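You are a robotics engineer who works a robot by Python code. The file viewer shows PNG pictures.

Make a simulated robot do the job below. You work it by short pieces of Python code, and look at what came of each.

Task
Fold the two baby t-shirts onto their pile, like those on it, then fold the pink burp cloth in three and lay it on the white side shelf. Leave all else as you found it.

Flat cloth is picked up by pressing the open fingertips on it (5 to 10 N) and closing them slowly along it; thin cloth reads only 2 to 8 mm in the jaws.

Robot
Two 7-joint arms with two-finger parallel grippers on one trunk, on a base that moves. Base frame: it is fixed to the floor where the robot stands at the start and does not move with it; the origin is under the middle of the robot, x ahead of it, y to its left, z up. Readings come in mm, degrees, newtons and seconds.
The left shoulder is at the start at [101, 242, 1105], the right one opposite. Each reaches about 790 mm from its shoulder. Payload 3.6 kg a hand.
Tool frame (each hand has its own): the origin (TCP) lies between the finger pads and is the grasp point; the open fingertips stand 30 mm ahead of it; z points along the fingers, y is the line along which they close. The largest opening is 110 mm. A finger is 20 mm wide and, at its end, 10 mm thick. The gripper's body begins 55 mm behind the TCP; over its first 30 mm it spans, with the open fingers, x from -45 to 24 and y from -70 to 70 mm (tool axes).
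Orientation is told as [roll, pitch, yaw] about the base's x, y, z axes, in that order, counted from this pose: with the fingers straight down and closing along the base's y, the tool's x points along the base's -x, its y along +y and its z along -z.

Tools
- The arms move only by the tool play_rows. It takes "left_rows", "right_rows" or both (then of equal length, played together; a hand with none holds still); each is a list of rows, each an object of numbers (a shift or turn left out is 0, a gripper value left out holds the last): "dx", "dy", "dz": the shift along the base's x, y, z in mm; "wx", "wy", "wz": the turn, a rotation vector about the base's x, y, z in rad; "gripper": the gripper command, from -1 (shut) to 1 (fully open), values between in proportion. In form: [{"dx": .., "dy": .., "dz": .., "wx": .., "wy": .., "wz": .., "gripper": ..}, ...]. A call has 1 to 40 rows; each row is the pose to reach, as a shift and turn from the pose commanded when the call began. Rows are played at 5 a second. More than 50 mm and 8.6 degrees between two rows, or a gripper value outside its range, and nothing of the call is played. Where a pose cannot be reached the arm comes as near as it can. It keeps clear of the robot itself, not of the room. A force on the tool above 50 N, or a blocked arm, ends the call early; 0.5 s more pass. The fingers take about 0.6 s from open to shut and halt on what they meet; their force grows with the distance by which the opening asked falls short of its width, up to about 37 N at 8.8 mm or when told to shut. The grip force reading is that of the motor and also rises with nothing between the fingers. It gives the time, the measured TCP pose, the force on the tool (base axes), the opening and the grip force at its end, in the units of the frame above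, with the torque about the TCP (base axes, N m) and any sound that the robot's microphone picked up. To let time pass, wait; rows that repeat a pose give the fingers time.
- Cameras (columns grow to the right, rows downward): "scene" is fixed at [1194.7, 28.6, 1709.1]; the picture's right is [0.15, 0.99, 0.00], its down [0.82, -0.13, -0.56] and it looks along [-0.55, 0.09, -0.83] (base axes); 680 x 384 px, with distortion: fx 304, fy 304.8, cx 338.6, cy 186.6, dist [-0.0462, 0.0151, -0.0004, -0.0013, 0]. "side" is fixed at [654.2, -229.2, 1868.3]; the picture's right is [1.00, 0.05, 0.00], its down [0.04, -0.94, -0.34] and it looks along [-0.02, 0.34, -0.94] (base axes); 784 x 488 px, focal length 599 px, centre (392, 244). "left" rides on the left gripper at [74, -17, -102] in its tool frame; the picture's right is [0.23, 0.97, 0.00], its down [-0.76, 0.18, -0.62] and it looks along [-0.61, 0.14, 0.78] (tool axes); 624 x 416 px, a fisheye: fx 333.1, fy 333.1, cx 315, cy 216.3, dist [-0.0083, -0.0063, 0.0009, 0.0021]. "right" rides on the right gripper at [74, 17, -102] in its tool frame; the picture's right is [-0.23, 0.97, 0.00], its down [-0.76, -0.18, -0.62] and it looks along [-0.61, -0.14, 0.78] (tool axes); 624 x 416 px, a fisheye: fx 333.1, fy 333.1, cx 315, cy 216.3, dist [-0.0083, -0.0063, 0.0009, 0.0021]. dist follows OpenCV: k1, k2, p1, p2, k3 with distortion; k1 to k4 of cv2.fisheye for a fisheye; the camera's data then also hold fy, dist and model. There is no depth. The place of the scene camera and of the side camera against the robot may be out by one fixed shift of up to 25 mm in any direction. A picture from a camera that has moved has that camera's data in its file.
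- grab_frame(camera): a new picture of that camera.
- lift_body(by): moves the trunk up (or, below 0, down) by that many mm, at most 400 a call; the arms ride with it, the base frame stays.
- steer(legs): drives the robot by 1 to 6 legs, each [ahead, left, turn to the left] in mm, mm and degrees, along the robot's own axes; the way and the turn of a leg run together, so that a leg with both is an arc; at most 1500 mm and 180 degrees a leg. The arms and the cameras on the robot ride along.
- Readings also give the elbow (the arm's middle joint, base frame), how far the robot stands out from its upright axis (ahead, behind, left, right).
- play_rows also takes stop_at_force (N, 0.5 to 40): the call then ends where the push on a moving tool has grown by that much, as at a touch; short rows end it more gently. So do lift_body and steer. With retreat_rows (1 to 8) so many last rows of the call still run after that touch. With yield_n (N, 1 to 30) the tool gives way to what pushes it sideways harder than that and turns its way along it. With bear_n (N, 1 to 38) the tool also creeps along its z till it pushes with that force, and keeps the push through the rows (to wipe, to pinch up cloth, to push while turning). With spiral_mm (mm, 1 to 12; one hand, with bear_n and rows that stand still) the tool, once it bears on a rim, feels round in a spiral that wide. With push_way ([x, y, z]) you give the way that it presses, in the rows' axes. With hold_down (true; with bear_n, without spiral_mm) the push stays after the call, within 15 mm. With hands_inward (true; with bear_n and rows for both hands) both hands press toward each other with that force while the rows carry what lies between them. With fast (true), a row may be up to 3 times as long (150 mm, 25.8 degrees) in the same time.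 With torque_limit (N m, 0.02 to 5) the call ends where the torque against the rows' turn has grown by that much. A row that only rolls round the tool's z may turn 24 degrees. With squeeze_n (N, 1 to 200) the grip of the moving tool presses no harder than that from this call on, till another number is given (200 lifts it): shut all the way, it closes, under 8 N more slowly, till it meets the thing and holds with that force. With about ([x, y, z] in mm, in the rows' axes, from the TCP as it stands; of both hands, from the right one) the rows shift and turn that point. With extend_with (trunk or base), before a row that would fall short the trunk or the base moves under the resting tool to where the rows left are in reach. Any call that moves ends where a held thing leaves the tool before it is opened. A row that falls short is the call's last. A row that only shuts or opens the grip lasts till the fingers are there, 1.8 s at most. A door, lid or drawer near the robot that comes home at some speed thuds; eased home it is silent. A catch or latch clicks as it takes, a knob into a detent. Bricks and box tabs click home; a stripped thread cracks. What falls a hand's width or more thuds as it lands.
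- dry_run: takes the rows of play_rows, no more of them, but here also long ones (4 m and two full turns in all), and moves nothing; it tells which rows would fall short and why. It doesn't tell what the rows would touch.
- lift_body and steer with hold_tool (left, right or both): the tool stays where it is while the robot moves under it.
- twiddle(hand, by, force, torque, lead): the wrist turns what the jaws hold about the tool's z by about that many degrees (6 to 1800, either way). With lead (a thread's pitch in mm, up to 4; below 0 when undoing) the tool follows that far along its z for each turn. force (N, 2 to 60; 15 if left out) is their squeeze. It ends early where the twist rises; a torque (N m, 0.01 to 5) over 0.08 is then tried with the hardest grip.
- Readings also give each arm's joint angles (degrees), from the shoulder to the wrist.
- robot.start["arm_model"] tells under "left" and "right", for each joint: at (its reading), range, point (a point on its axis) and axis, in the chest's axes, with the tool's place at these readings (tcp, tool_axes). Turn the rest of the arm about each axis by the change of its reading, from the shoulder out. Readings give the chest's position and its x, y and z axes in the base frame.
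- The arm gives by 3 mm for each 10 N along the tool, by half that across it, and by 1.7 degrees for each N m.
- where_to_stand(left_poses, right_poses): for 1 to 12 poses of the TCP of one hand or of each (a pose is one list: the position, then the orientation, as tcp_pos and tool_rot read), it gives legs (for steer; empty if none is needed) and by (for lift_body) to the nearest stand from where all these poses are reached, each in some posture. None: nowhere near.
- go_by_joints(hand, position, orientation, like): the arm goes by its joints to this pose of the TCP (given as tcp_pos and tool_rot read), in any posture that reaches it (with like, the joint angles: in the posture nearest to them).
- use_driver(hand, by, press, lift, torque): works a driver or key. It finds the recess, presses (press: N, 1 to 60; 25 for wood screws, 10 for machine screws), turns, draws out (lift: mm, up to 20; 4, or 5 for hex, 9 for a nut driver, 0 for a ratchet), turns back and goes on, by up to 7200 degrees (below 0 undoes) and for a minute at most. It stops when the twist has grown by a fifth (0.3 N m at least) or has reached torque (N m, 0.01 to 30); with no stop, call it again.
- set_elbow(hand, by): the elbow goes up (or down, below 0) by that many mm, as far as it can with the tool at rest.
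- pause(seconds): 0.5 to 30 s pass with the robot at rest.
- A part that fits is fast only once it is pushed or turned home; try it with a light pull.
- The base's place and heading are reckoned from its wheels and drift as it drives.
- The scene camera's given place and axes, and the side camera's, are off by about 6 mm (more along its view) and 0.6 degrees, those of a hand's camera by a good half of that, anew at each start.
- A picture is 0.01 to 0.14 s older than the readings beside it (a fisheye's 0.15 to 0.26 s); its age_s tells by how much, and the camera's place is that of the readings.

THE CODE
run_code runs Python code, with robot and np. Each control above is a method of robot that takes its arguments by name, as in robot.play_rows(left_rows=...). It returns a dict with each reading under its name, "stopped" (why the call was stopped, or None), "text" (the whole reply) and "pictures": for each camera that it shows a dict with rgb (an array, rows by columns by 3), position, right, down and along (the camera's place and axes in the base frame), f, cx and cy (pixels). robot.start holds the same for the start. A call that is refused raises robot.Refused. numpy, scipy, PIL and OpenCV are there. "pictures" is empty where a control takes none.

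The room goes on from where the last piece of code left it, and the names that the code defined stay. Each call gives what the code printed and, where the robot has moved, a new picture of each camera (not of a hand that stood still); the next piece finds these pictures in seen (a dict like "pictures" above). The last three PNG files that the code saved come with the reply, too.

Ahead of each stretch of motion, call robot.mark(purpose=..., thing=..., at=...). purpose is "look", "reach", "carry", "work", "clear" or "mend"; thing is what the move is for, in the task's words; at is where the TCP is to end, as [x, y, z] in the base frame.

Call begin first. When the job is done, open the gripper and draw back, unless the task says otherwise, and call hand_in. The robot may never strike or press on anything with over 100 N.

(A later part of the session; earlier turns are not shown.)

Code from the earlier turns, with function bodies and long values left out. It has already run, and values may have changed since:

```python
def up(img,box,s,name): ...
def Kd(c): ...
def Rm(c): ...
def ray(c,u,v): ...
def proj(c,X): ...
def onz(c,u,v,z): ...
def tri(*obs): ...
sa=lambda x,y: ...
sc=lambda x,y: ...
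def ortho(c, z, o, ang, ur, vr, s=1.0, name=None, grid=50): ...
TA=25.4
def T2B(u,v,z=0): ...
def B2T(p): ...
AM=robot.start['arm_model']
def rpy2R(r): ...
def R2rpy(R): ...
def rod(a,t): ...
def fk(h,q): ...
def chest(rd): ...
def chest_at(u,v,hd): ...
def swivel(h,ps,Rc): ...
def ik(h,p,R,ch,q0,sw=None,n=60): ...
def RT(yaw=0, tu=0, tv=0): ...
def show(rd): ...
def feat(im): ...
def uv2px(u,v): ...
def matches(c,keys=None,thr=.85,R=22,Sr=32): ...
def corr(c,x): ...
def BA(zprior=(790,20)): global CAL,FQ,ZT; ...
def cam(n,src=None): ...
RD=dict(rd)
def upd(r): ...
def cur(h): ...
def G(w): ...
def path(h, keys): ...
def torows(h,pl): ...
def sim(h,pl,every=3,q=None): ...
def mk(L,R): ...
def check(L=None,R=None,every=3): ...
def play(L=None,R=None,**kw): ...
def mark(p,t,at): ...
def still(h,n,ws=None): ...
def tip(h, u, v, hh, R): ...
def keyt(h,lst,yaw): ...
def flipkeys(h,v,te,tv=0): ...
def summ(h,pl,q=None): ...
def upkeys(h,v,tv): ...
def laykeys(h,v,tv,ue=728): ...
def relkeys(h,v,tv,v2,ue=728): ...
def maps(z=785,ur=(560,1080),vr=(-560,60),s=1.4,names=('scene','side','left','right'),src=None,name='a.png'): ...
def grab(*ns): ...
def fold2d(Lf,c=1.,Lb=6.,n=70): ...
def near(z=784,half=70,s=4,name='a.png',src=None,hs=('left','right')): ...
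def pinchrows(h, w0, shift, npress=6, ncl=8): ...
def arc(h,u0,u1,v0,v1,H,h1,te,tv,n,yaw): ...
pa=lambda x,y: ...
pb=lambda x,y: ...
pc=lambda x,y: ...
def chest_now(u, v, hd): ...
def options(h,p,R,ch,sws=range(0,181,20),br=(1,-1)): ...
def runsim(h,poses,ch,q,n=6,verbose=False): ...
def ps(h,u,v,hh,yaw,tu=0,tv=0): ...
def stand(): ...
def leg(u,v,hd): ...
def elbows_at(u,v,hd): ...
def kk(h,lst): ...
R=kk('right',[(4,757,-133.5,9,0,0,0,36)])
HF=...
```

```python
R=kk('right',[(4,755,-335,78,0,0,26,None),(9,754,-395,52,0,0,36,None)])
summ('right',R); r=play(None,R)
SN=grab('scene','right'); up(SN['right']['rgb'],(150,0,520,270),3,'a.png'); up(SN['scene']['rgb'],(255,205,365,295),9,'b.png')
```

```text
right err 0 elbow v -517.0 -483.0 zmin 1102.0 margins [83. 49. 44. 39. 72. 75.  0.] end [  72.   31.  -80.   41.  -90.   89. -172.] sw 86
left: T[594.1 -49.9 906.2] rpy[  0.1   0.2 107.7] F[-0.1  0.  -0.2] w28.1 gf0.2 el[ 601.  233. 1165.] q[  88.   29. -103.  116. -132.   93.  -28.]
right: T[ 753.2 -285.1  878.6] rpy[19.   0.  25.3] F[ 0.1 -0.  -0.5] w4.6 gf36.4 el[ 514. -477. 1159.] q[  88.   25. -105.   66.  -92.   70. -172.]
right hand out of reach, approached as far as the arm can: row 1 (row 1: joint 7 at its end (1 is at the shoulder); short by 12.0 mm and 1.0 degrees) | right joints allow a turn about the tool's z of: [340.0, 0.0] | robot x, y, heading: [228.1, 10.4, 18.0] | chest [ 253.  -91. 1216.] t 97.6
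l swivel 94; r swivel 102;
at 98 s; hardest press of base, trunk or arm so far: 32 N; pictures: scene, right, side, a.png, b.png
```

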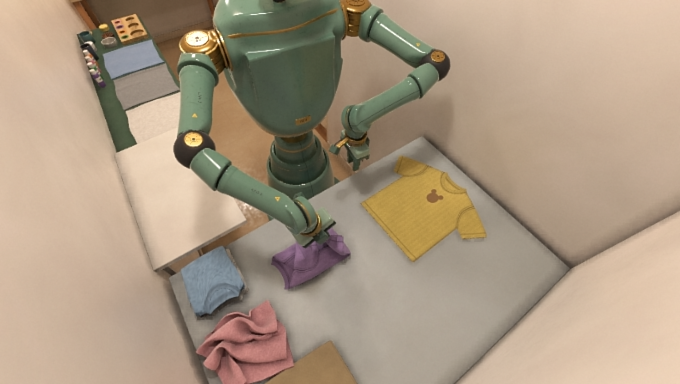

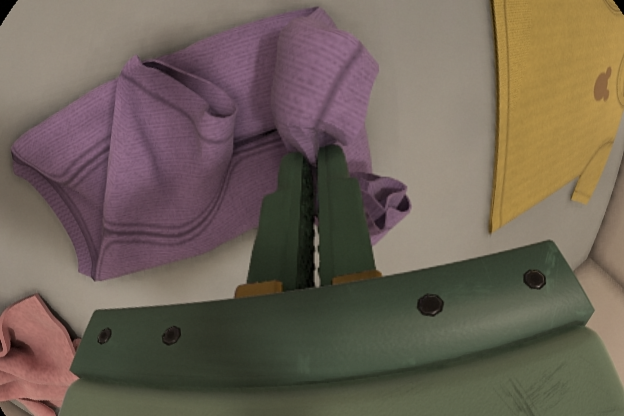

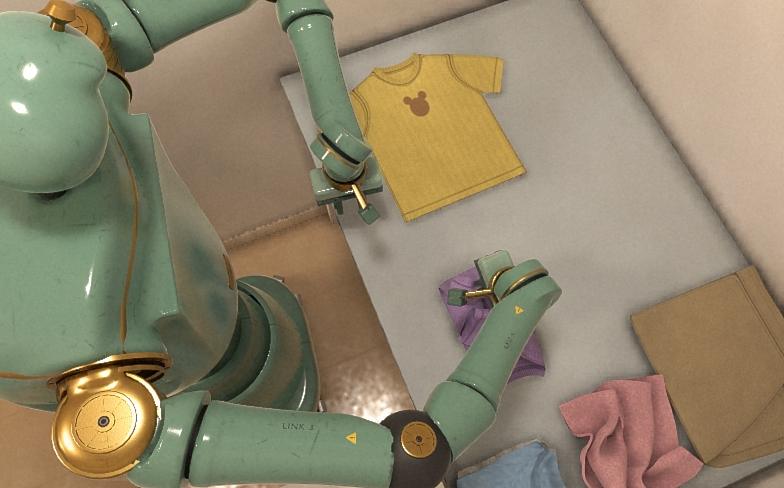

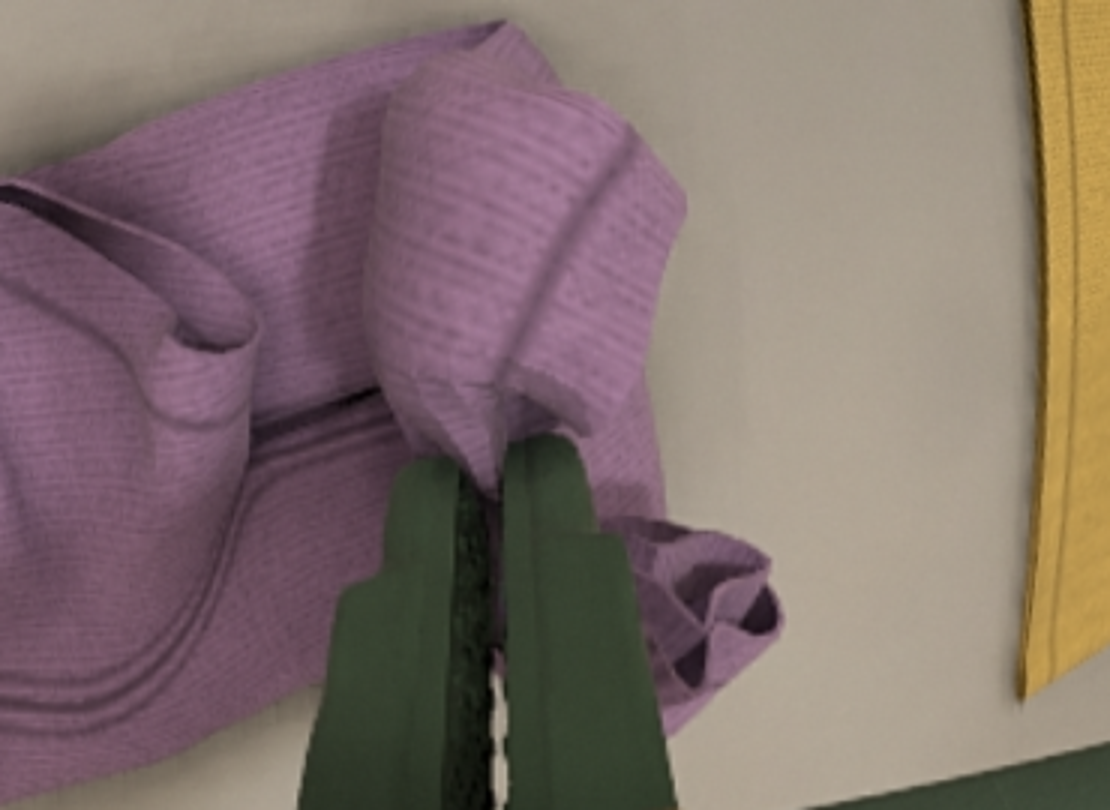

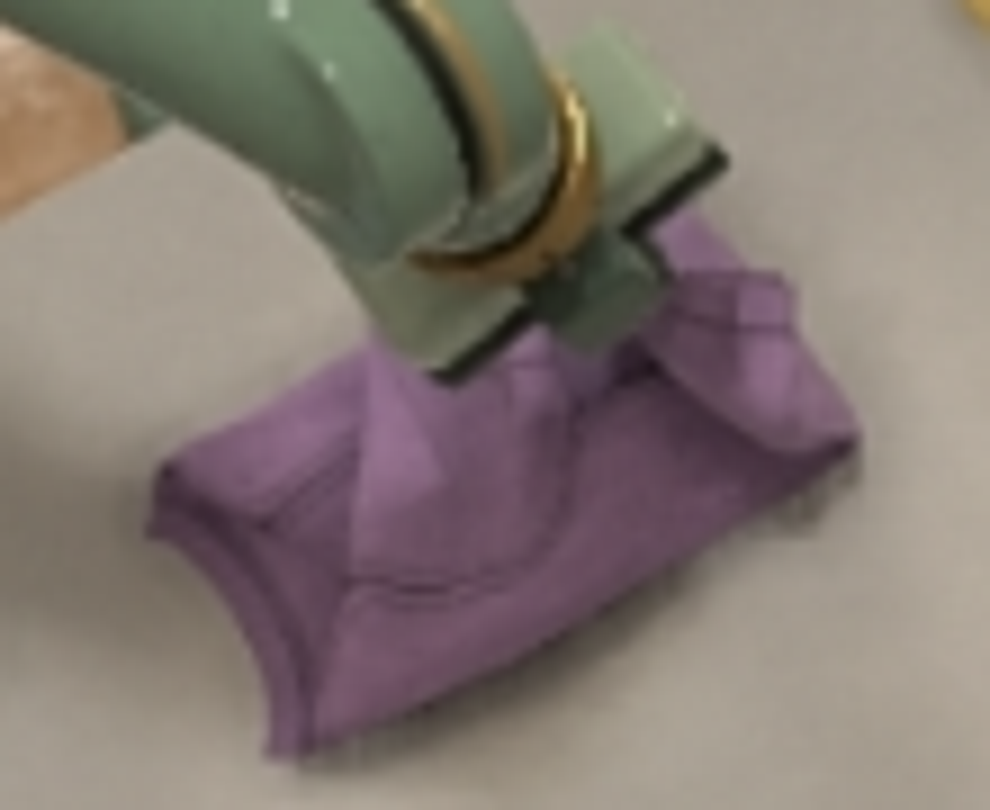

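```python
R=kk('right',[(2,756,-292,76,-9,0,20,None),(5,755,-340,76,-15,0,26,None),(10,754,-395,52,-17,0,33,None)])
sim('right',R,2); t=robot.dry_run(**mk(None,R))['text']; print(t)
if t.startswith('every'):
    r=play(None,R)
    SN=grab('scene','right'); up(SN['right']['rgb'],(150,0,520,270),3,'a.png'); up(SN['scene']['rgb'],(255,205,365,295),9,'b.png')
```

```text
r 2 [ 754. -302.  883.] err 0 el [ 509. -486. 1160.] sw 101 [  88.   27. -104.   65.  -90.   71. -167.]
  r 4 [ 753. -336.  882.] err 0 el [ 497. -504. 1154.] sw 101 [  86.   31. -102.   63.  -86.   73. -172.]
  r 6 [ 753. -367.  880.] err 0 el [ 484. -515. 1137.] sw 95 [  81.   34.  -94.   59.  -89.   78. -172.]
  r 8 [ 752. -392.  870.] err 0 el [ 478. -516. 1122.] sw 91 [  77.   34.  -88.   53.  -90.   82. -172.]
  r 10 [ 752. -411.  856.] err 0 el [ 478. -509. 1108.] sw 88 [  74.   32.  -83.   44.  -90.   86. -172.]
right max step 19 mm 4.5 deg
right hand would fall short: row 5, 6, 7, 8, 9, 10 (row 5: joint 7 at its end (1 is at the shoulder); short by 6.0 mm and 1.0 degrees; another posture of the arm reaches the last pose; with extend_with the robot looks for a place from which the rows are in reach)
at 98 s; hardest press of base, trunk or arm so far: 32 N; pictures: scene, side
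```

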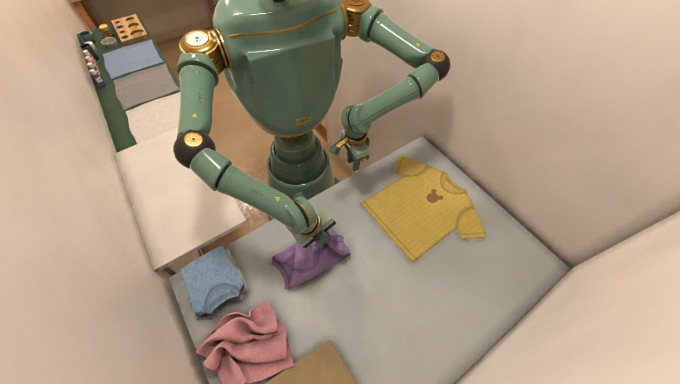

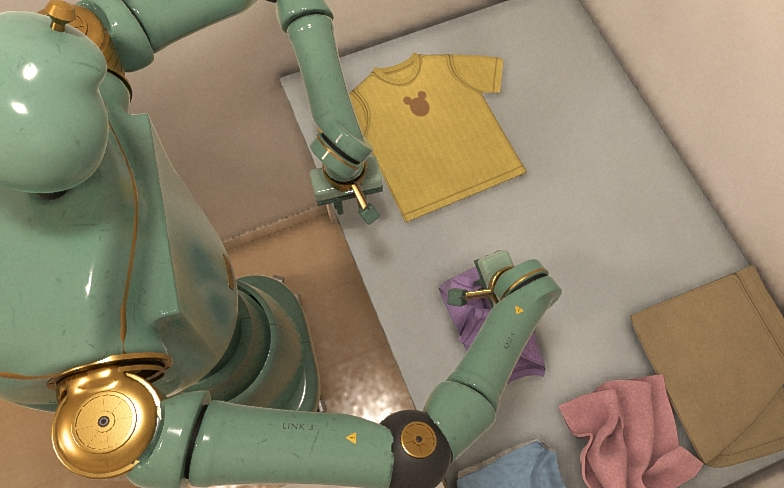

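```python
for yaw,tu,tv in [(-10,0,15),(-15,0,20),(-10,10,25),(-10,15,30),(-15,15,35),(-10,20,35),(-20,10,30)]:
    R=kk('right',[(2,756,-292,76,yaw*.6,tu*.5,19,None),(5,755,-340,76,yaw,tu*.8,(19+tv)/2,None),(10,754,-395,52,yaw,tu,tv,None)])
    print(yaw,tu,tv,end=' '); summ('right',R)
```

```text
-10 0 15 right err 0 elbow v -512.0 -480.0 zmin 1156.0 margins [81. 49. 40. 57. 73. 90.  0.] end [  87.   32. -107.   59.  -90.   73. -172.] sw 106
-15 0 20 right err 0 elbow v -515.0 -480.0 zmin 1142.0 margins [82. 49. 42. 54. 73. 88.  0.] end [  83.   33. -100.   56.  -90.   76. -172.] sw 101
-10 10 25 right err 0 elbow v -550.0 -488.0 zmin 1132.0 margins [82. 50. 42. 66. 69. 97.  0.] end [  79.   42.  -95.   68.  -89.   62. -172.] sw 97
-10 15 30 right err 0 elbow v -562.0 -492.0 zmin 1114.0 margins [82. 51. 42. 66. 67. 98.  0.] end [  72.   45.  -86.   71.  -88.   58. -172.] sw 92
-15 15 35 right err 0 elbow v -561.0 -492.0 zmin 1093.0 margins [82. 51. 42. 65. 67. 98.  0.] end [  65.   45.  -76.   67.  -88.   63. -172.] sw 85
-10 20 35 right err 0 elbow v -571.0 -496.0 zmin 1091.0 margins [ 82.  52.  42.  63.  65. 100.   0.] end [  63.   48.  -75.   73.  -88.   54. -172.] sw 86
-20 10 30 right err 0 elbow v -550.0 -488.0 zmin 1123.0 margins [82. 50. 43. 62. 69. 97.  0.] end [  76.   42.  -91.   64.  -83.   63. -172.] sw 96
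at 98 s; hardest press of base, trunk or arm so far: 32 N; pictures: none, as the robot has not moved
```

```python
p,Ra=cur('right')
for sw in (80,70,60):
    q,e,el,s=ik('right',T2B(*p),Ra,chest(RD),RD['right_joint angles'],sw); print(sw,q.round(),el.round(),'elbow now',RD['right_elbow'][2])
    for yaw,tu,tv in [(-5,0,30),(-8,0,35)]:
        R=kk('right',[(2,756,-292,76,yaw*.6,tu*.5,20,None),(5,755,-340,76,yaw,tu*.8,(19+tv)/2,None),(10,754,-395,52,yaw,tu,tv,None),(15,754,-440,45,yaw,tu,tv-10,None)])
        print('  ',yaw,tu,tv,end=' '); summ('right',R,q)
```

```text
80 [  75.   25.  -81.   66. -116.   85. -172.] [ 499. -476. 1109.] elbow now 1158.9
   -5 0 30 right err 0 elbow v -517.0 -483.0 zmin 1115.0 margins [85. 50. 48. 45. 59. 81.  0.] end [  81.   34.  -98.   48.  -90.   80. -172.] sw 100
   -8 0 35 right err 0 elbow v -516.0 -483.0 zmin 1104.0 margins [87. 50. 51. 40. 57. 76.  0.] end [  78.   33.  -91.   42.  -90.   84. -172.] sw 96
70 [  70.   24.  -70.   66. -127.   92. -172.] [ 493. -470. 1087.] elbow now 1158.9
   -5 0 30 right err 0 elbow v -517.0 -483.0 zmin 1115.0 margins [85. 50. 48. 45. 57. 81.  0.] end [  81.   34.  -98.   48.  -90.   80. -172.] sw 100
   -8 0 35 right err 0 elbow v -516.0 -482.0 zmin 1104.0 margins [87. 50. 51. 40. 55. 76.  0.] end [  78.   33.  -91.   42.  -90.   84. -172.] sw 96
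60 [  65.   22.  -60.   66. -138.  100. -172.] [ 486. -460. 1066.] elbow now 1158.9
   -5 0 30 right err 0 elbow v -517.0 -482.0 zmin 1115.0 margins [85. 50. 48. 45. 56. 81.  0.] end [  81.   34.  -98.   48.  -90.   80. -172.] sw 100
   -8 0 35 right err 0 elbow v -516.0 -482.0 zmin 1104.0 margins [87. 49. 51. 40. 54. 76.  0.] end [  78.   33.  -91.   42.  -90.   84. -172.] sw 96
at 98 s; hardest press of base, trunk or arm so far: 32 N; pictures: none, as the robot has not moved
```

```python
LIM={h:np.array(AM[h]['range']) for h in AM}
if not hasattr(robot,'_x'):
    import copy; AM=copy.deepcopy(AM)
    for h in AM: AM[h]['range']=[[-400,400]]*3+[[1,175]]+[[-400,400],[-178,178],[-400,400]]
def simrun(h,pl,q=None,ch=None):
    q=np.array(RD[h+'_joint angles'] if q is None else q,float); ch=ch or chest(RD); E=[];Q=[];er=[]
    for p,R,w in pl:
        q,e,el,s=ik(h,T2B(*p),R,ch,q); E.append(el);Q.append(q);er.append(e)
    E=np.array(E);Q=np.array(Q); mg=np.minimum(Q-LIM[h][:,0],LIM[h][:,1]-Q).min(0)
    return q,max(er),E,mg,s
def summ(h,pl,q=None,ch=None):
    q,e,E,mg,s=simrun(h,pl,q,ch)
    print(h,'err',round(e),'elbow v',E[:,1].min().round(),E[:,1].max().round(),'zmin',E[:,2].min().round(),'margins',mg.round(),'end',q.round(),'sw',round(s)); return q
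for sw in (80,100,115,130):
    q,e,el,s=ik('right',T2B(*p),Ra,chest(RD),RD['right_joint angles'],sw); print(sw,q.round(),el.round())
    for yaw,tu,tv in [(-5,0,30),(-15,0,20),(-10,-10,25),(-10,10,25)]:
        R=kk('right',[(2,756,-292,76,yaw*.6,tu*.5,20,None),(5,755,-340,76,yaw,tu*.8,(19+tv)/2,None),(10,754,-395,52,yaw,tu,tv,None),(15,754,-440,45,yaw,tu,tv-10,None)])
        print('  ',yaw,tu,tv,end=' '); summ('right',R,q)
```

```text
80 [  75.   25.  -81.   66. -116.   85. -176.] [ 499. -476. 1109.]
   -5 0 30 right err 0 elbow v -516.0 -481.0 zmin 1099.0 margins [ 95.  49.  67.  45.  49.  75. -30.] end [  74.   34.  -79.   47. -108.   88. -200.] sw 85
   -15 0 20 right err 0 elbow v -517.0 -480.0 zmin 1108.0 margins [94. 49. 64. 53. 47. 76. -9.] end [  76.   34.  -83.   55. -117.   87. -179.] sw 87
   -10 -10 25 right err 0 elbow v -472.0 -437.0 zmin 1113.0 margins [ 91.  41.  59.  17.  50.  60. -41.] end [  79.   18.  -88.   20. -110.  102. -211.] sw 91
   -10 10 25 right err 0 elbow v -550.0 -489.0 zmin 1092.0 margins [96. 51. 67. 65. 46. 81. -7.] end [  69.   42.  -76.   67. -116.   75. -177.] sw 83
100 [  87.   25. -103.   66.  -93.   71. -173.] [ 513. -477. 1155.]
   -5 0 30 right err 0 elbow v -517.0 -481.0 zmin 1128.0 margins [ 83.  49.  44.  45.  71.  84. -30.] end [  82.   34. -102.   47.  -86.   79. -199.] sw 104
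   -15 0 20 right err 0 elbow v -516.0 -481.0 zmin 1145.0 margins [83. 49. 40. 53. 70. 89. -7.] end [  86.   33. -107.   55.  -94.   75. -176.] sw 107
   -10 -10 25 right err 0 elbow v -472.0 -437.0 zmin 1124.0 margins [ 83.  40.  38.  17.  73.  65. -41.] end [  82.   18. -109.   20.  -88.   97. -211.] sw 111
   -10 10 25 right err 0 elbow v -553.0 -490.0 zmin 1136.0 margins [83. 51. 45. 65. 68. 96. -5.] end [  83.   42. -102.   67.  -95.   62. -174.] sw 103
115 [  95.   22. -119.   66.  -76.   62. -174.] [ 523. -466. 1188.]
   -5 0 30 right err 0 elbow v -512.0 -471.0 zmin 1147.0 margins [ 75.  46.  28.  45.  89.  90. -32.] end [  88.   32. -117.   47.  -70.   73. -201.] sw 117
   -15 0 20 right err 0 elbow v -508.0 -471.0 zmin 1171.0 margins [75. 46. 23. 53. 87. 96. -9.] end [  93.   30. -124.   55.  -77.   67. -177.] sw 122
   -10 -10 25 right err 0 elbow v -465.0 -435.0 zmin 1130.0 margins [ 76.  39.  23.  17.  90.  68. -42.] end [  85.   16. -124.   20.  -72.   95. -211.] sw 126
   -10 10 25 right err 0 elbow v -546.0 -479.0 zmin 1166.0 margins [ 74.  48.  27.  65.  86. 106.  -7.] end [  93.   40. -120.   67.  -78.   52. -174.] sw 117
130 [ 101.   18. -134.   66.  -56.   54. -178.] [ 533. -447. 1217.]
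   -5 0 30 right err 0 elbow v -502.0 -452.0 zmin 1165.0 margins [ 68.  42.  13.  45. 108.  94. -36.] end [  93.   29. -132.   47.  -54.   68. -204.] sw 131
   -15 0 20 right err 0 elbow v -494.0 -452.0 zmin 1193.0 margins [ 68.  41.   6.  53. 106. 102. -13.] end [  99.   26. -141.   55.  -58.   61. -181.] sw 137
   -10 -10 25 right err 0 elbow v -454.0 -432.0 zmin 1133.0 margins [ 69.  38.   8.  17. 107.  69. -43.] end [  86.   15. -139.   20.  -57.   93. -212.] sw 140
   -10 10 25 right err 0 elbow v -533.0 -458.0 zmin 1192.0 margins [ 66.  43.  10.  65. 106. 114. -12.] end [ 100.   35. -137.   67.  -58.   44. -179.] sw 132
at 98 s; hardest press of base, trunk or arm so far: 32 N; pictures: none, as the robot has not moved
```

```python
R=kk('right',[(2,756,-292,76,-7,5,19,None),(5,755,-340,76,-12,10,20,None),(10,754,-395,52,-14,13,22,None)])
summ('right',R); t=robot.dry_run(**mk(None,R))['text']; print(t)
if t.startswith('every'):
    r=play(None,R)
    SN=grab('scene','right'); up(SN['right']['rgb'],(150,0,520,270),3,'a.png'); up(SN['scene']['rgb'],(255,205,365,295),9,'b.png')
```

```text
right err 0 elbow v -557.0 -488.0 zmin 1144.0 margins [82. 50. 42. 67. 68. 97.  6.] end [  82.   43. -100.   73.  -90.   55. -165.] sw 101
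every row is in reach
left: T[594.2 -49.7 906.2] rpy[  0.1   0.2 107.7] F[-0.  -0.1 -0.3] w28.1 gf0.0 el[ 601.  233. 1165.] q[  88.   29. -103.  116. -132.   93.  -28.]
right: T[ 745.3 -405.7  858.3] rpy[24.4 -6.1  7.6] F[ 0.3  0.2 -0.2] w4.4 gf37.4 el[ 450. -556. 1144.] q[  82.   43. -100.   73.  -91.   56. -165.]
right joints allow a turn about the tool's z of: [330.0, 0.0] | robot x, y, heading: [228.1, 10.4, 18.0] | chest [ 253.  -91. 1216.] t 100.0
l swivel 94; r swivel 101;
at 100 s; hardest press of base, trunk or arm so far: 32 N; pictures: scene, right, side, a.png, b.png
```

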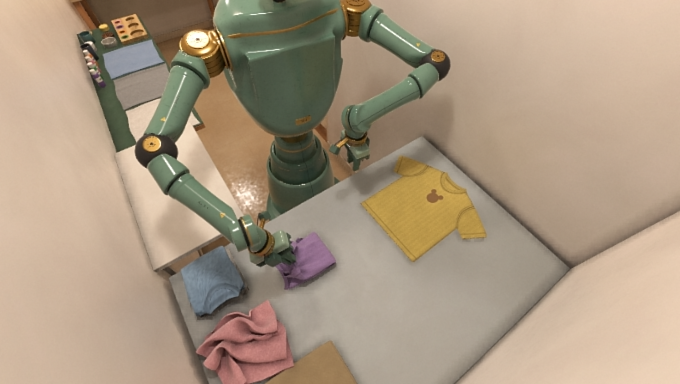

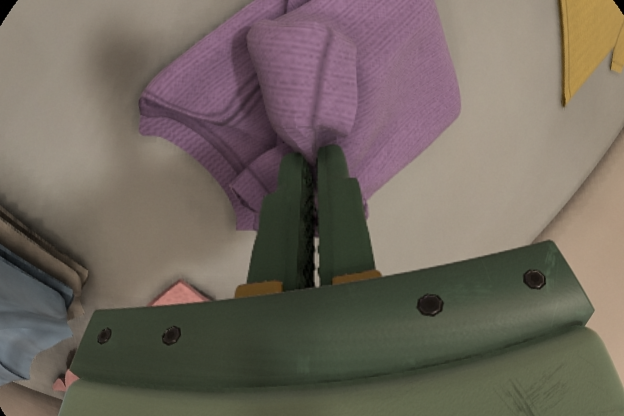

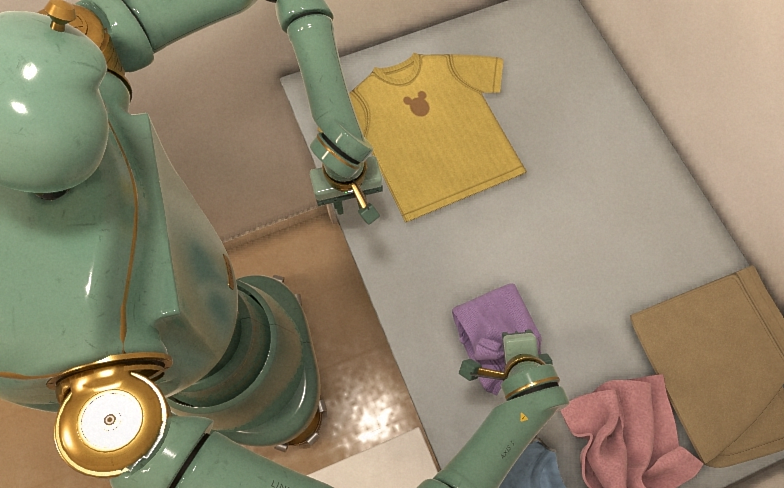

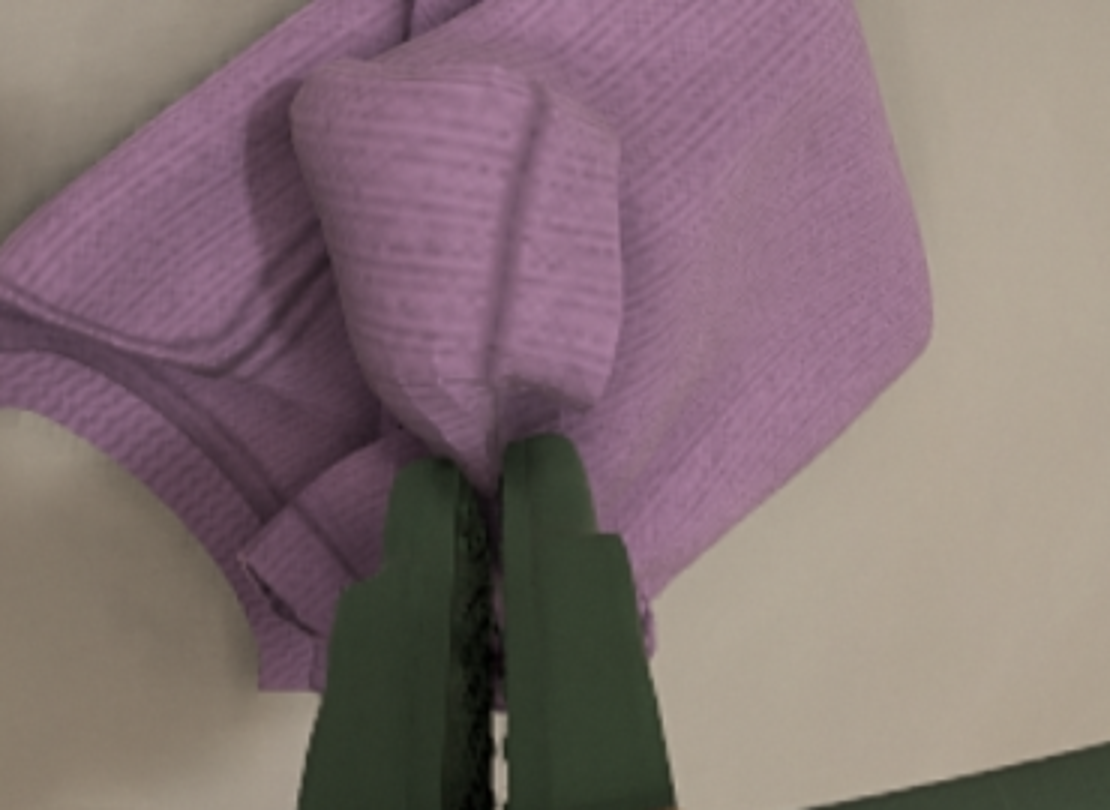

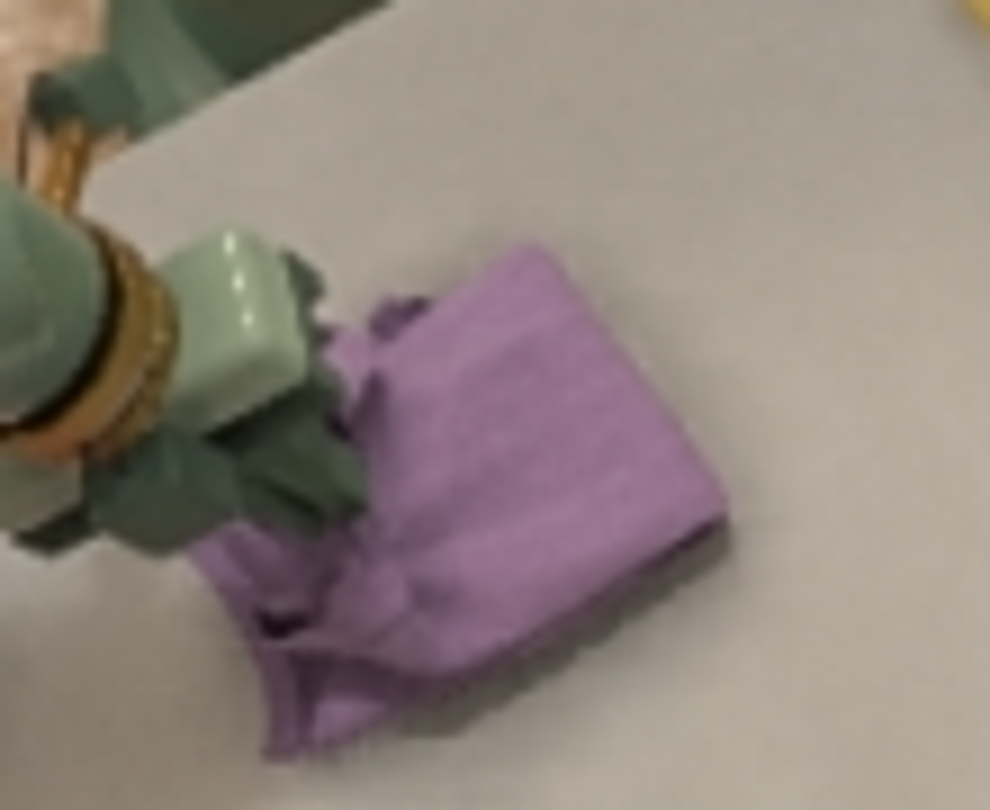

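```python
maps(z=805,ur=(650,860),vr=(-490,-230),s=2.3,names=('scene','side','right'))
```

```text
at 100 s; hardest press of base, trunk or arm so far: 32 N; pictures: a.png
```

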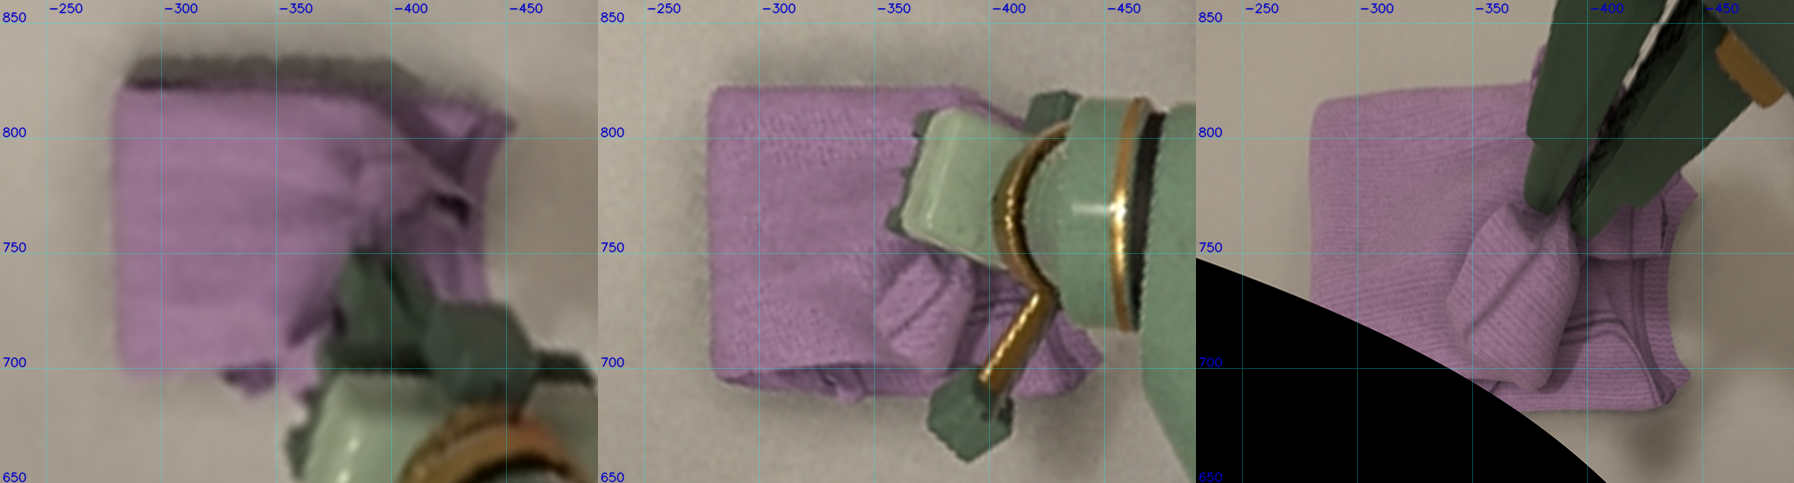

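```python
mark('clear','purple baby t-shirt',(757,-330,920))
R=kk('right',[(1,753,-398,48,-14,13,20,8),(2,751,-404,46,-15,13,18,20),(7,735,-445,44,-17,12,12,20),(9,735,-452,65,-17,10,8,24),(12,745,-410,115,-15,6,3,40),(15,757,-330,125,-10,3,0,56)])
summ('right',R); t=robot.dry_run(**mk(None,R))['text']; print(t)
if t.startswith('every'):
    r=play(None,R)
    SN=grab('scene','side','right'); maps(z=810,ur=(650,860),vr=(-490,-230),s=2.3,names=('scene','side','right'),src=SN); up(SN['right']['rgb'],(30,0,400,250),3,'b.png')
```

```text
right err 0 elbow v -570.0 -483.0 zmin 1145.0 margins [70. 49. 35. 64. 57. 84.  9.] end [ 100.   26. -112.   75. -107.   80. -152.] sw 109
every row is in reach
left: T[594.1 -50.  906.3] rpy[  0.1   0.2 107.7] F[ 0.  -0.2 -0.5] w28.1 gf0.1 el[ 601.  233. 1165.] q[  88.   29. -103.  116. -132.   93.  -28.]
right: T[ 753.2 -329.5  932.5] rpy[ 0.5 -3.1 15.4] F[-0.5 -0.2  0.1] w56.4 gf0.1 el[ 515. -484. 1216.] q[  99.   26. -112.   76. -108.   81. -152.]
right joints allow a turn about the tool's z of: [350.0, -20.0] | robot x, y, heading: [228.1, 10.4, 18.0] | chest [ 253.  -92. 1216.] t 103.8
l swivel 94; r swivel 108;
at 104 s; hardest press of base, trunk or arm so far: 32 N; pictures: scene, right, side, a.png, b.png
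```

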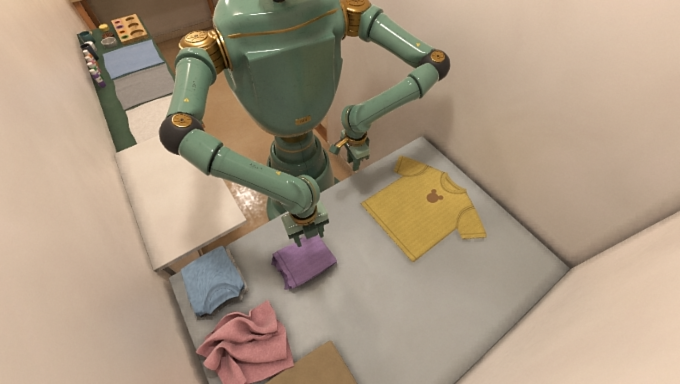

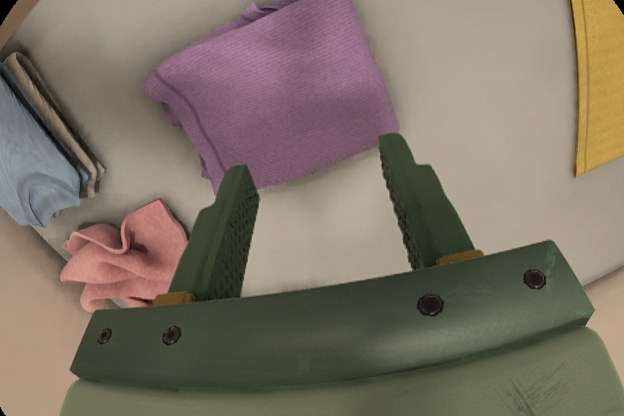

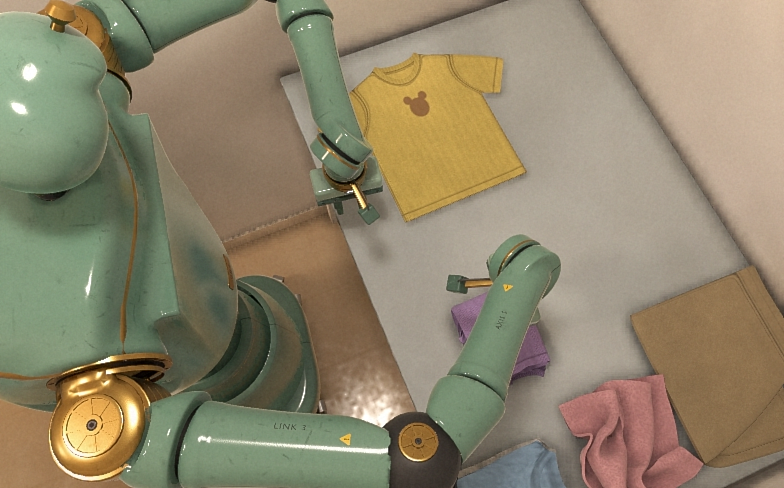

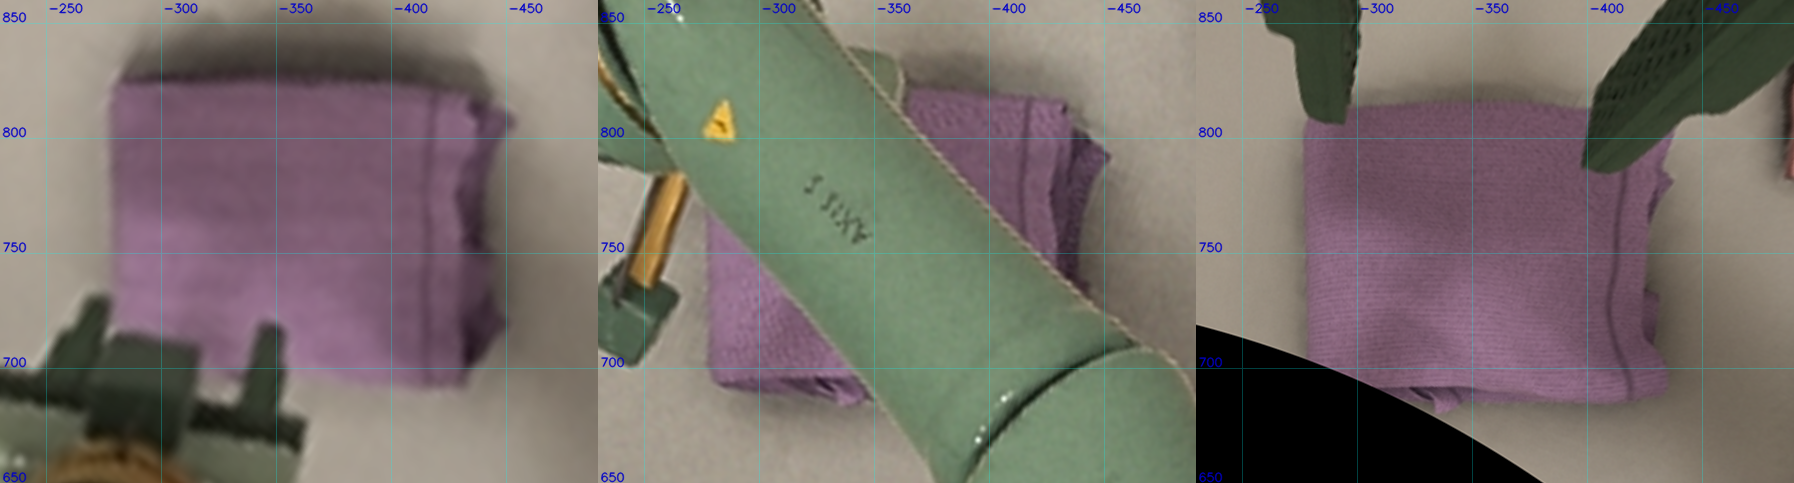

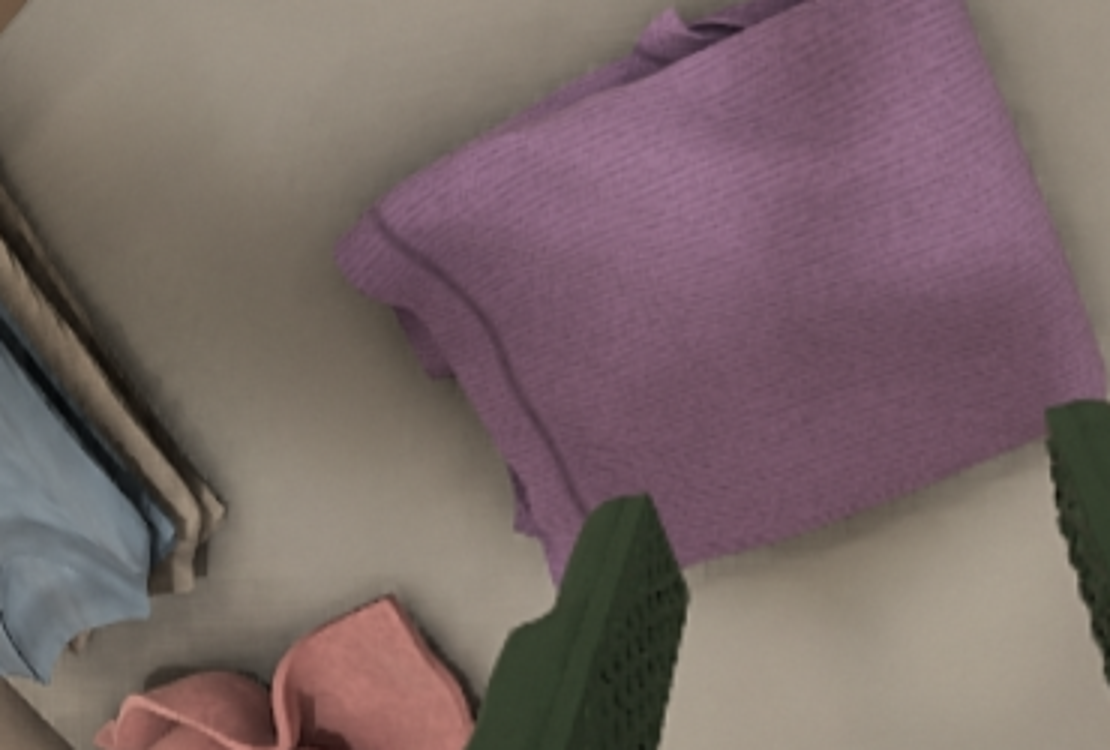

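```python
mark('reach','purple baby t-shirt',(755,-292,818))
R=kk('right',[(3,758,-297,80,-3,0,-7,52),(6,758,-294,32,0,0,-12,52),(8,758,-294,14,0,0,-12,52)])
summ('right',R); r=play(None,R)
```

```text
right err 0 elbow v -462.0 -385.0 zmin 1148.0 margins [72. 30. 27. 52. 52. 81. 13.] end [  87.    7. -120.   54. -112.   80. -159.] sw 114
left: T[594.2 -49.5 906.2] rpy[  0.1   0.3 107.7] F[-0.  -0.1 -0.3] w28.1 gf0.0 el[ 601.  233. 1165.] q[  88.   29. -103.  116. -132.   93.  -28.]
right: T[ 756.3 -287.5  822.5] rpy[-11.7  -0.1  25.3] F[-0.1 -0.2  0. ] w52.4 gf0.1 el[ 543. -386. 1149.] q[  88.    7. -120.   54. -112.   80. -159.]
right joints allow a turn about the tool's z of: [350.0, -10.0] | robot x, y, heading: [228.1, 10.4, 18.0] | chest [ 253.  -91. 1216.] t 105.8
l swivel 94; r swivel 114;
at 106 s; hardest press of base, trunk or arm so far: 32 N; pictures: scene, right, side
```

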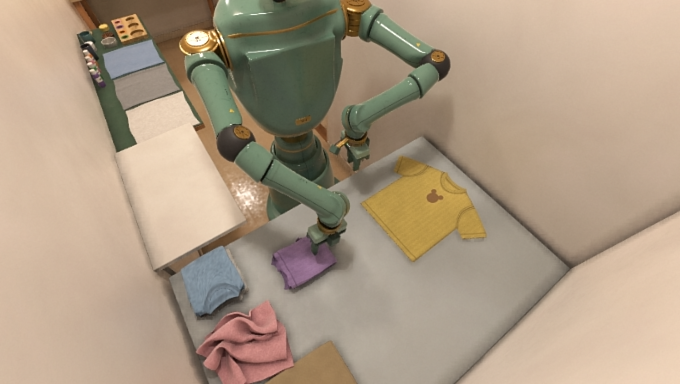

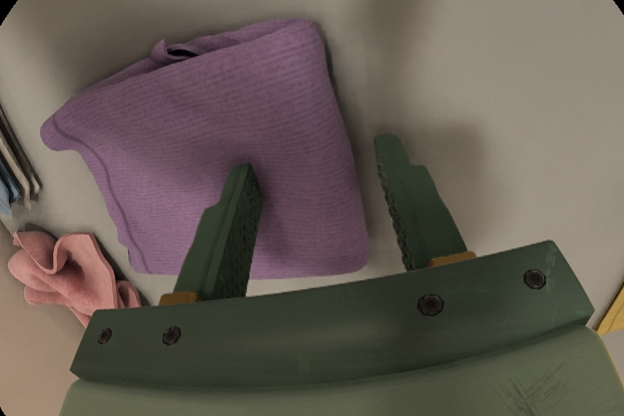

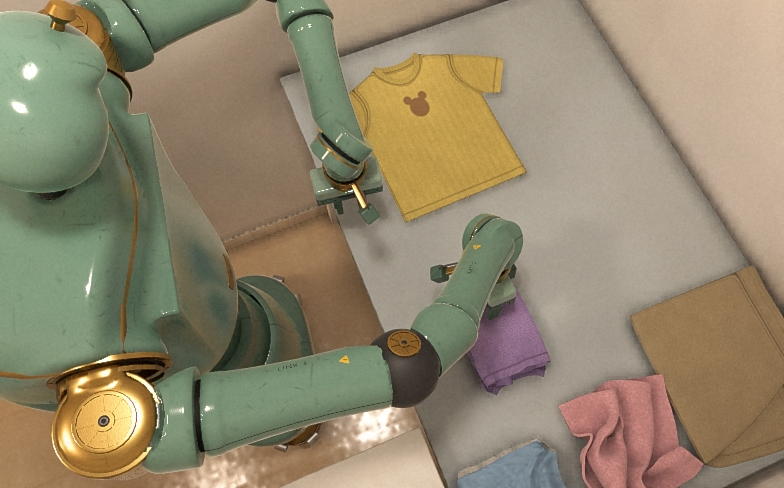

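```python
mark('reach','purple baby t-shirt',(755,-303,814))
r=play(None,pinchrows('right',52,(0,-16,-2),5,10),bear_n=5)
```

```text
left: T[594.  -49.2 906.2] rpy[  0.1   0.3 107.7] F[ 0.  -0.2 -0.3] w28.1 gf0.0 el[ 601.  233. 1165.] q[  88.   29. -103.  116. -132.   93.  -28.]
right: T[ 756.2 -304.   816. ] rpy[-12.1  -0.3  25.3] F[-0.1  1.6  4.8] w8.5 gf15.4 el[ 540. -394. 1147.] q[  87.    9. -120.   54. -112.   78. -159.]
right joints allow a turn about the tool's z of: [350.0, -10.0] | robot x, y, heading: [228.1, 10.4, 18.0] | chest [ 253.  -91. 1216.] t 109.3
l swivel 94; r swivel 115;
at 110 s; hardest press of base, trunk or arm so far: 32 N; pictures: scene, right, side
```

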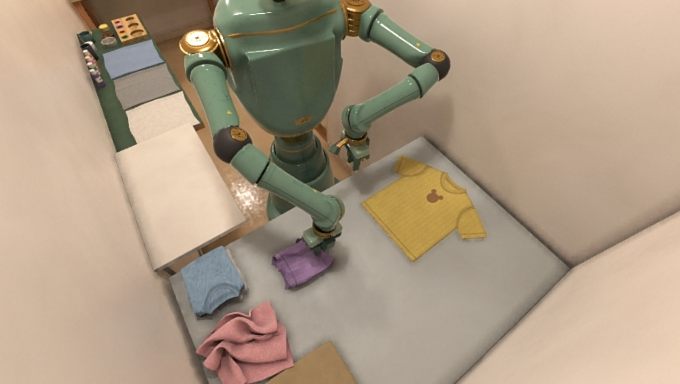

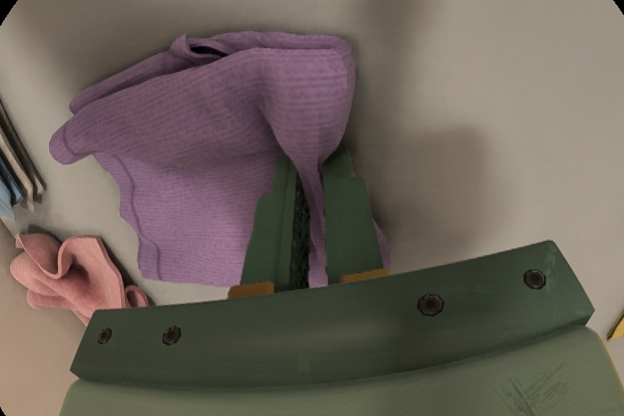

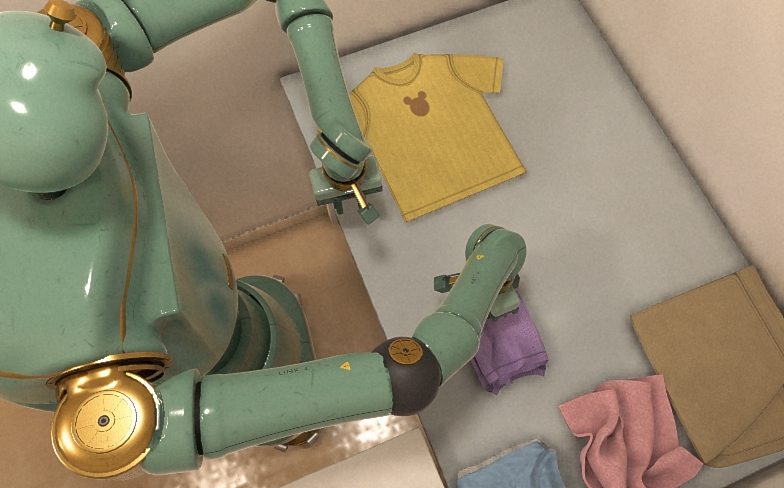

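```python
mark('carry','purple baby t-shirt',(600,-620,858))
R=kk('right',[(3,758,-316,45,0,0,-10,None),(8,758,-365,140,0,0,-4,None),(12,758,-420,190,-18,2,0,None),(19,762,-555,210,-66,7,0,None),(24,765,-620,208,-90,10,0,None)])
q=summ('right',R); t=robot.dry_run(**mk(None,R))['text']; print(t)
if t.startswith('every'):
    r=play(None,R)
    SN=grab('scene','side','right'); up(SN['scene']['rgb'],(130,190,330,340),6,'a.png')
```

```text
right err 0 elbow v -573.0 -401.0 zmin 1154.0 margins [62. 33. 27. 51. 53. 76.  3.] end [ 105.   47. -110.   53. -101.   86. -119.] sw 105
every row is in reach
left: T[594.1 -49.7 906.3] rpy[  0.1   0.2 107.7] F[-0.1 -0.3 -0.2] w28.1 gf0.0 el[ 601.  233. 1165.] q[  88.   29. -103.  116. -132.   93.  -28.]
right: T[ 757.7 -620.9 1014.2] rpy[ 10.3   0.2 -64.2] F[-0.5  0.3 -0.3] w7.6 gf11.4 el[ 439. -574. 1235.] q[ 105.   48. -110.   54. -101.   85. -119.]
right joints allow a turn about the tool's z of: [290.0, -50.0] | robot x, y, heading: [228.1, 10.4, 18.0] | chest [ 253.  -91. 1216.] t 115.2
l swivel 94; r swivel 105;
at 116 s; hardest press of base, trunk or arm so far: 32 N; pictures: scene, right, side, a.png
```

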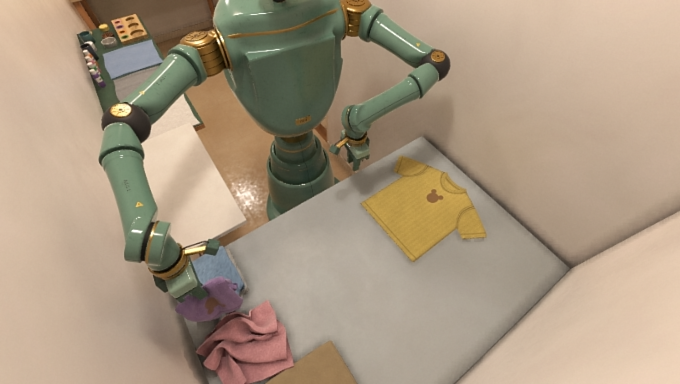

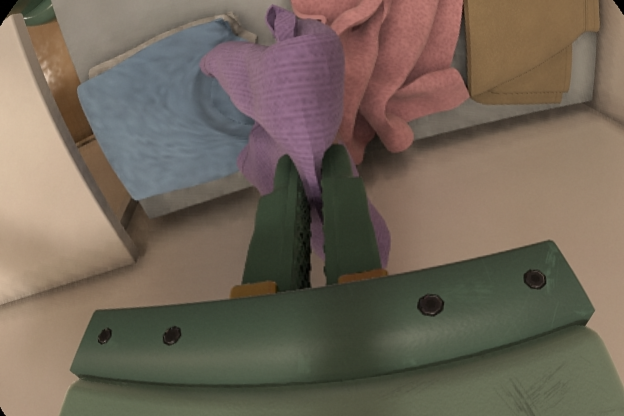

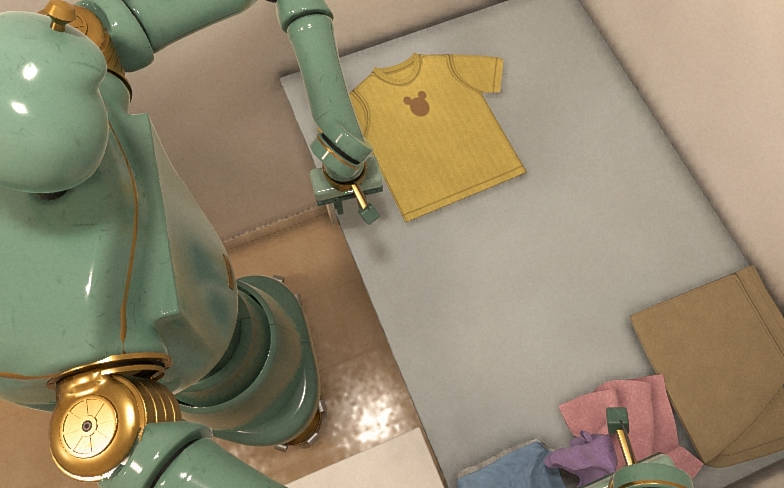

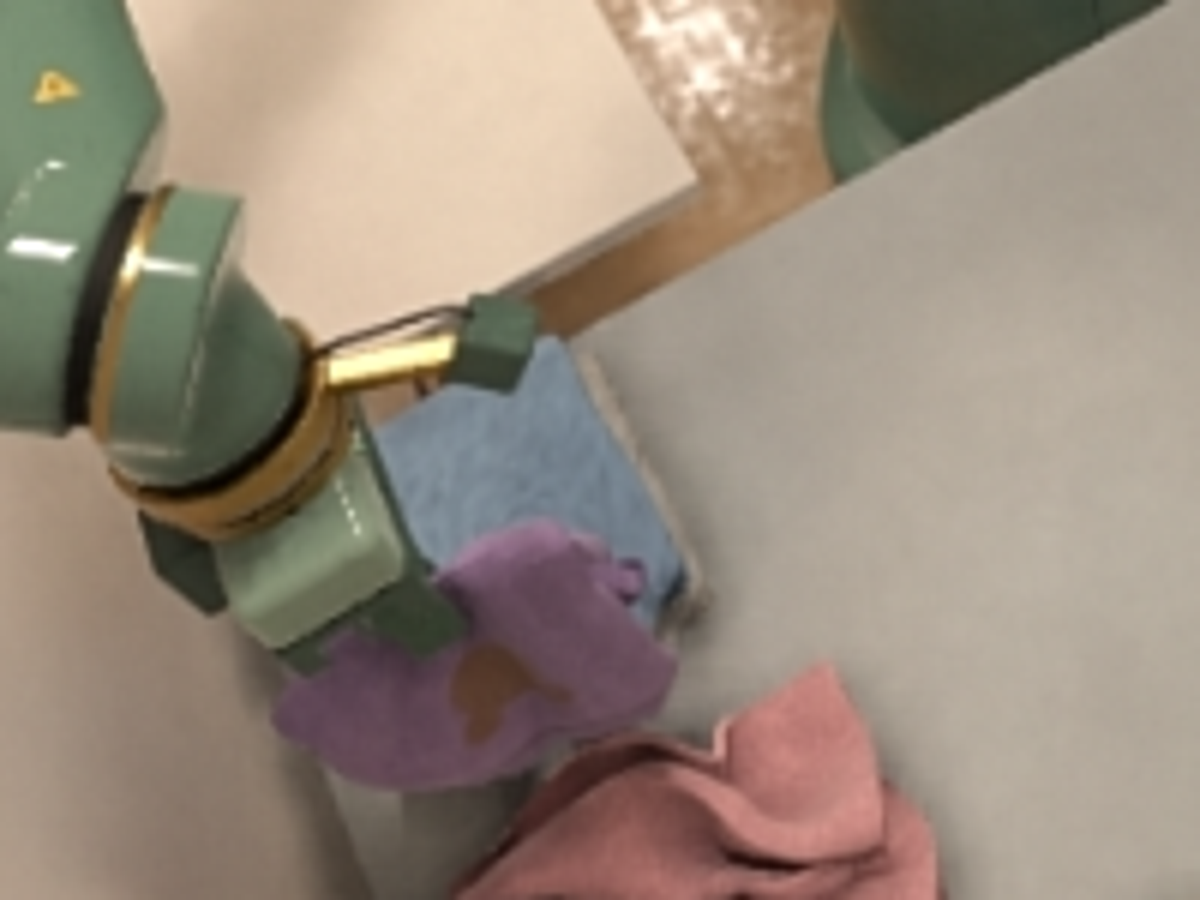

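```python
up(SN['right']['rgb'],(170,0,420,270),4,'a.png'); up(SN['side']['rgb'],(510,400,660,488),8,'b.png')
ortho(cam('right',SN),812,(0,0),TA,(520,900),(-760,-480),2.5,'c.png',50);
```

```text
at 116 s; hardest press of base, trunk or arm so far: 32 N; pictures: a.png, b.png, c.png
```

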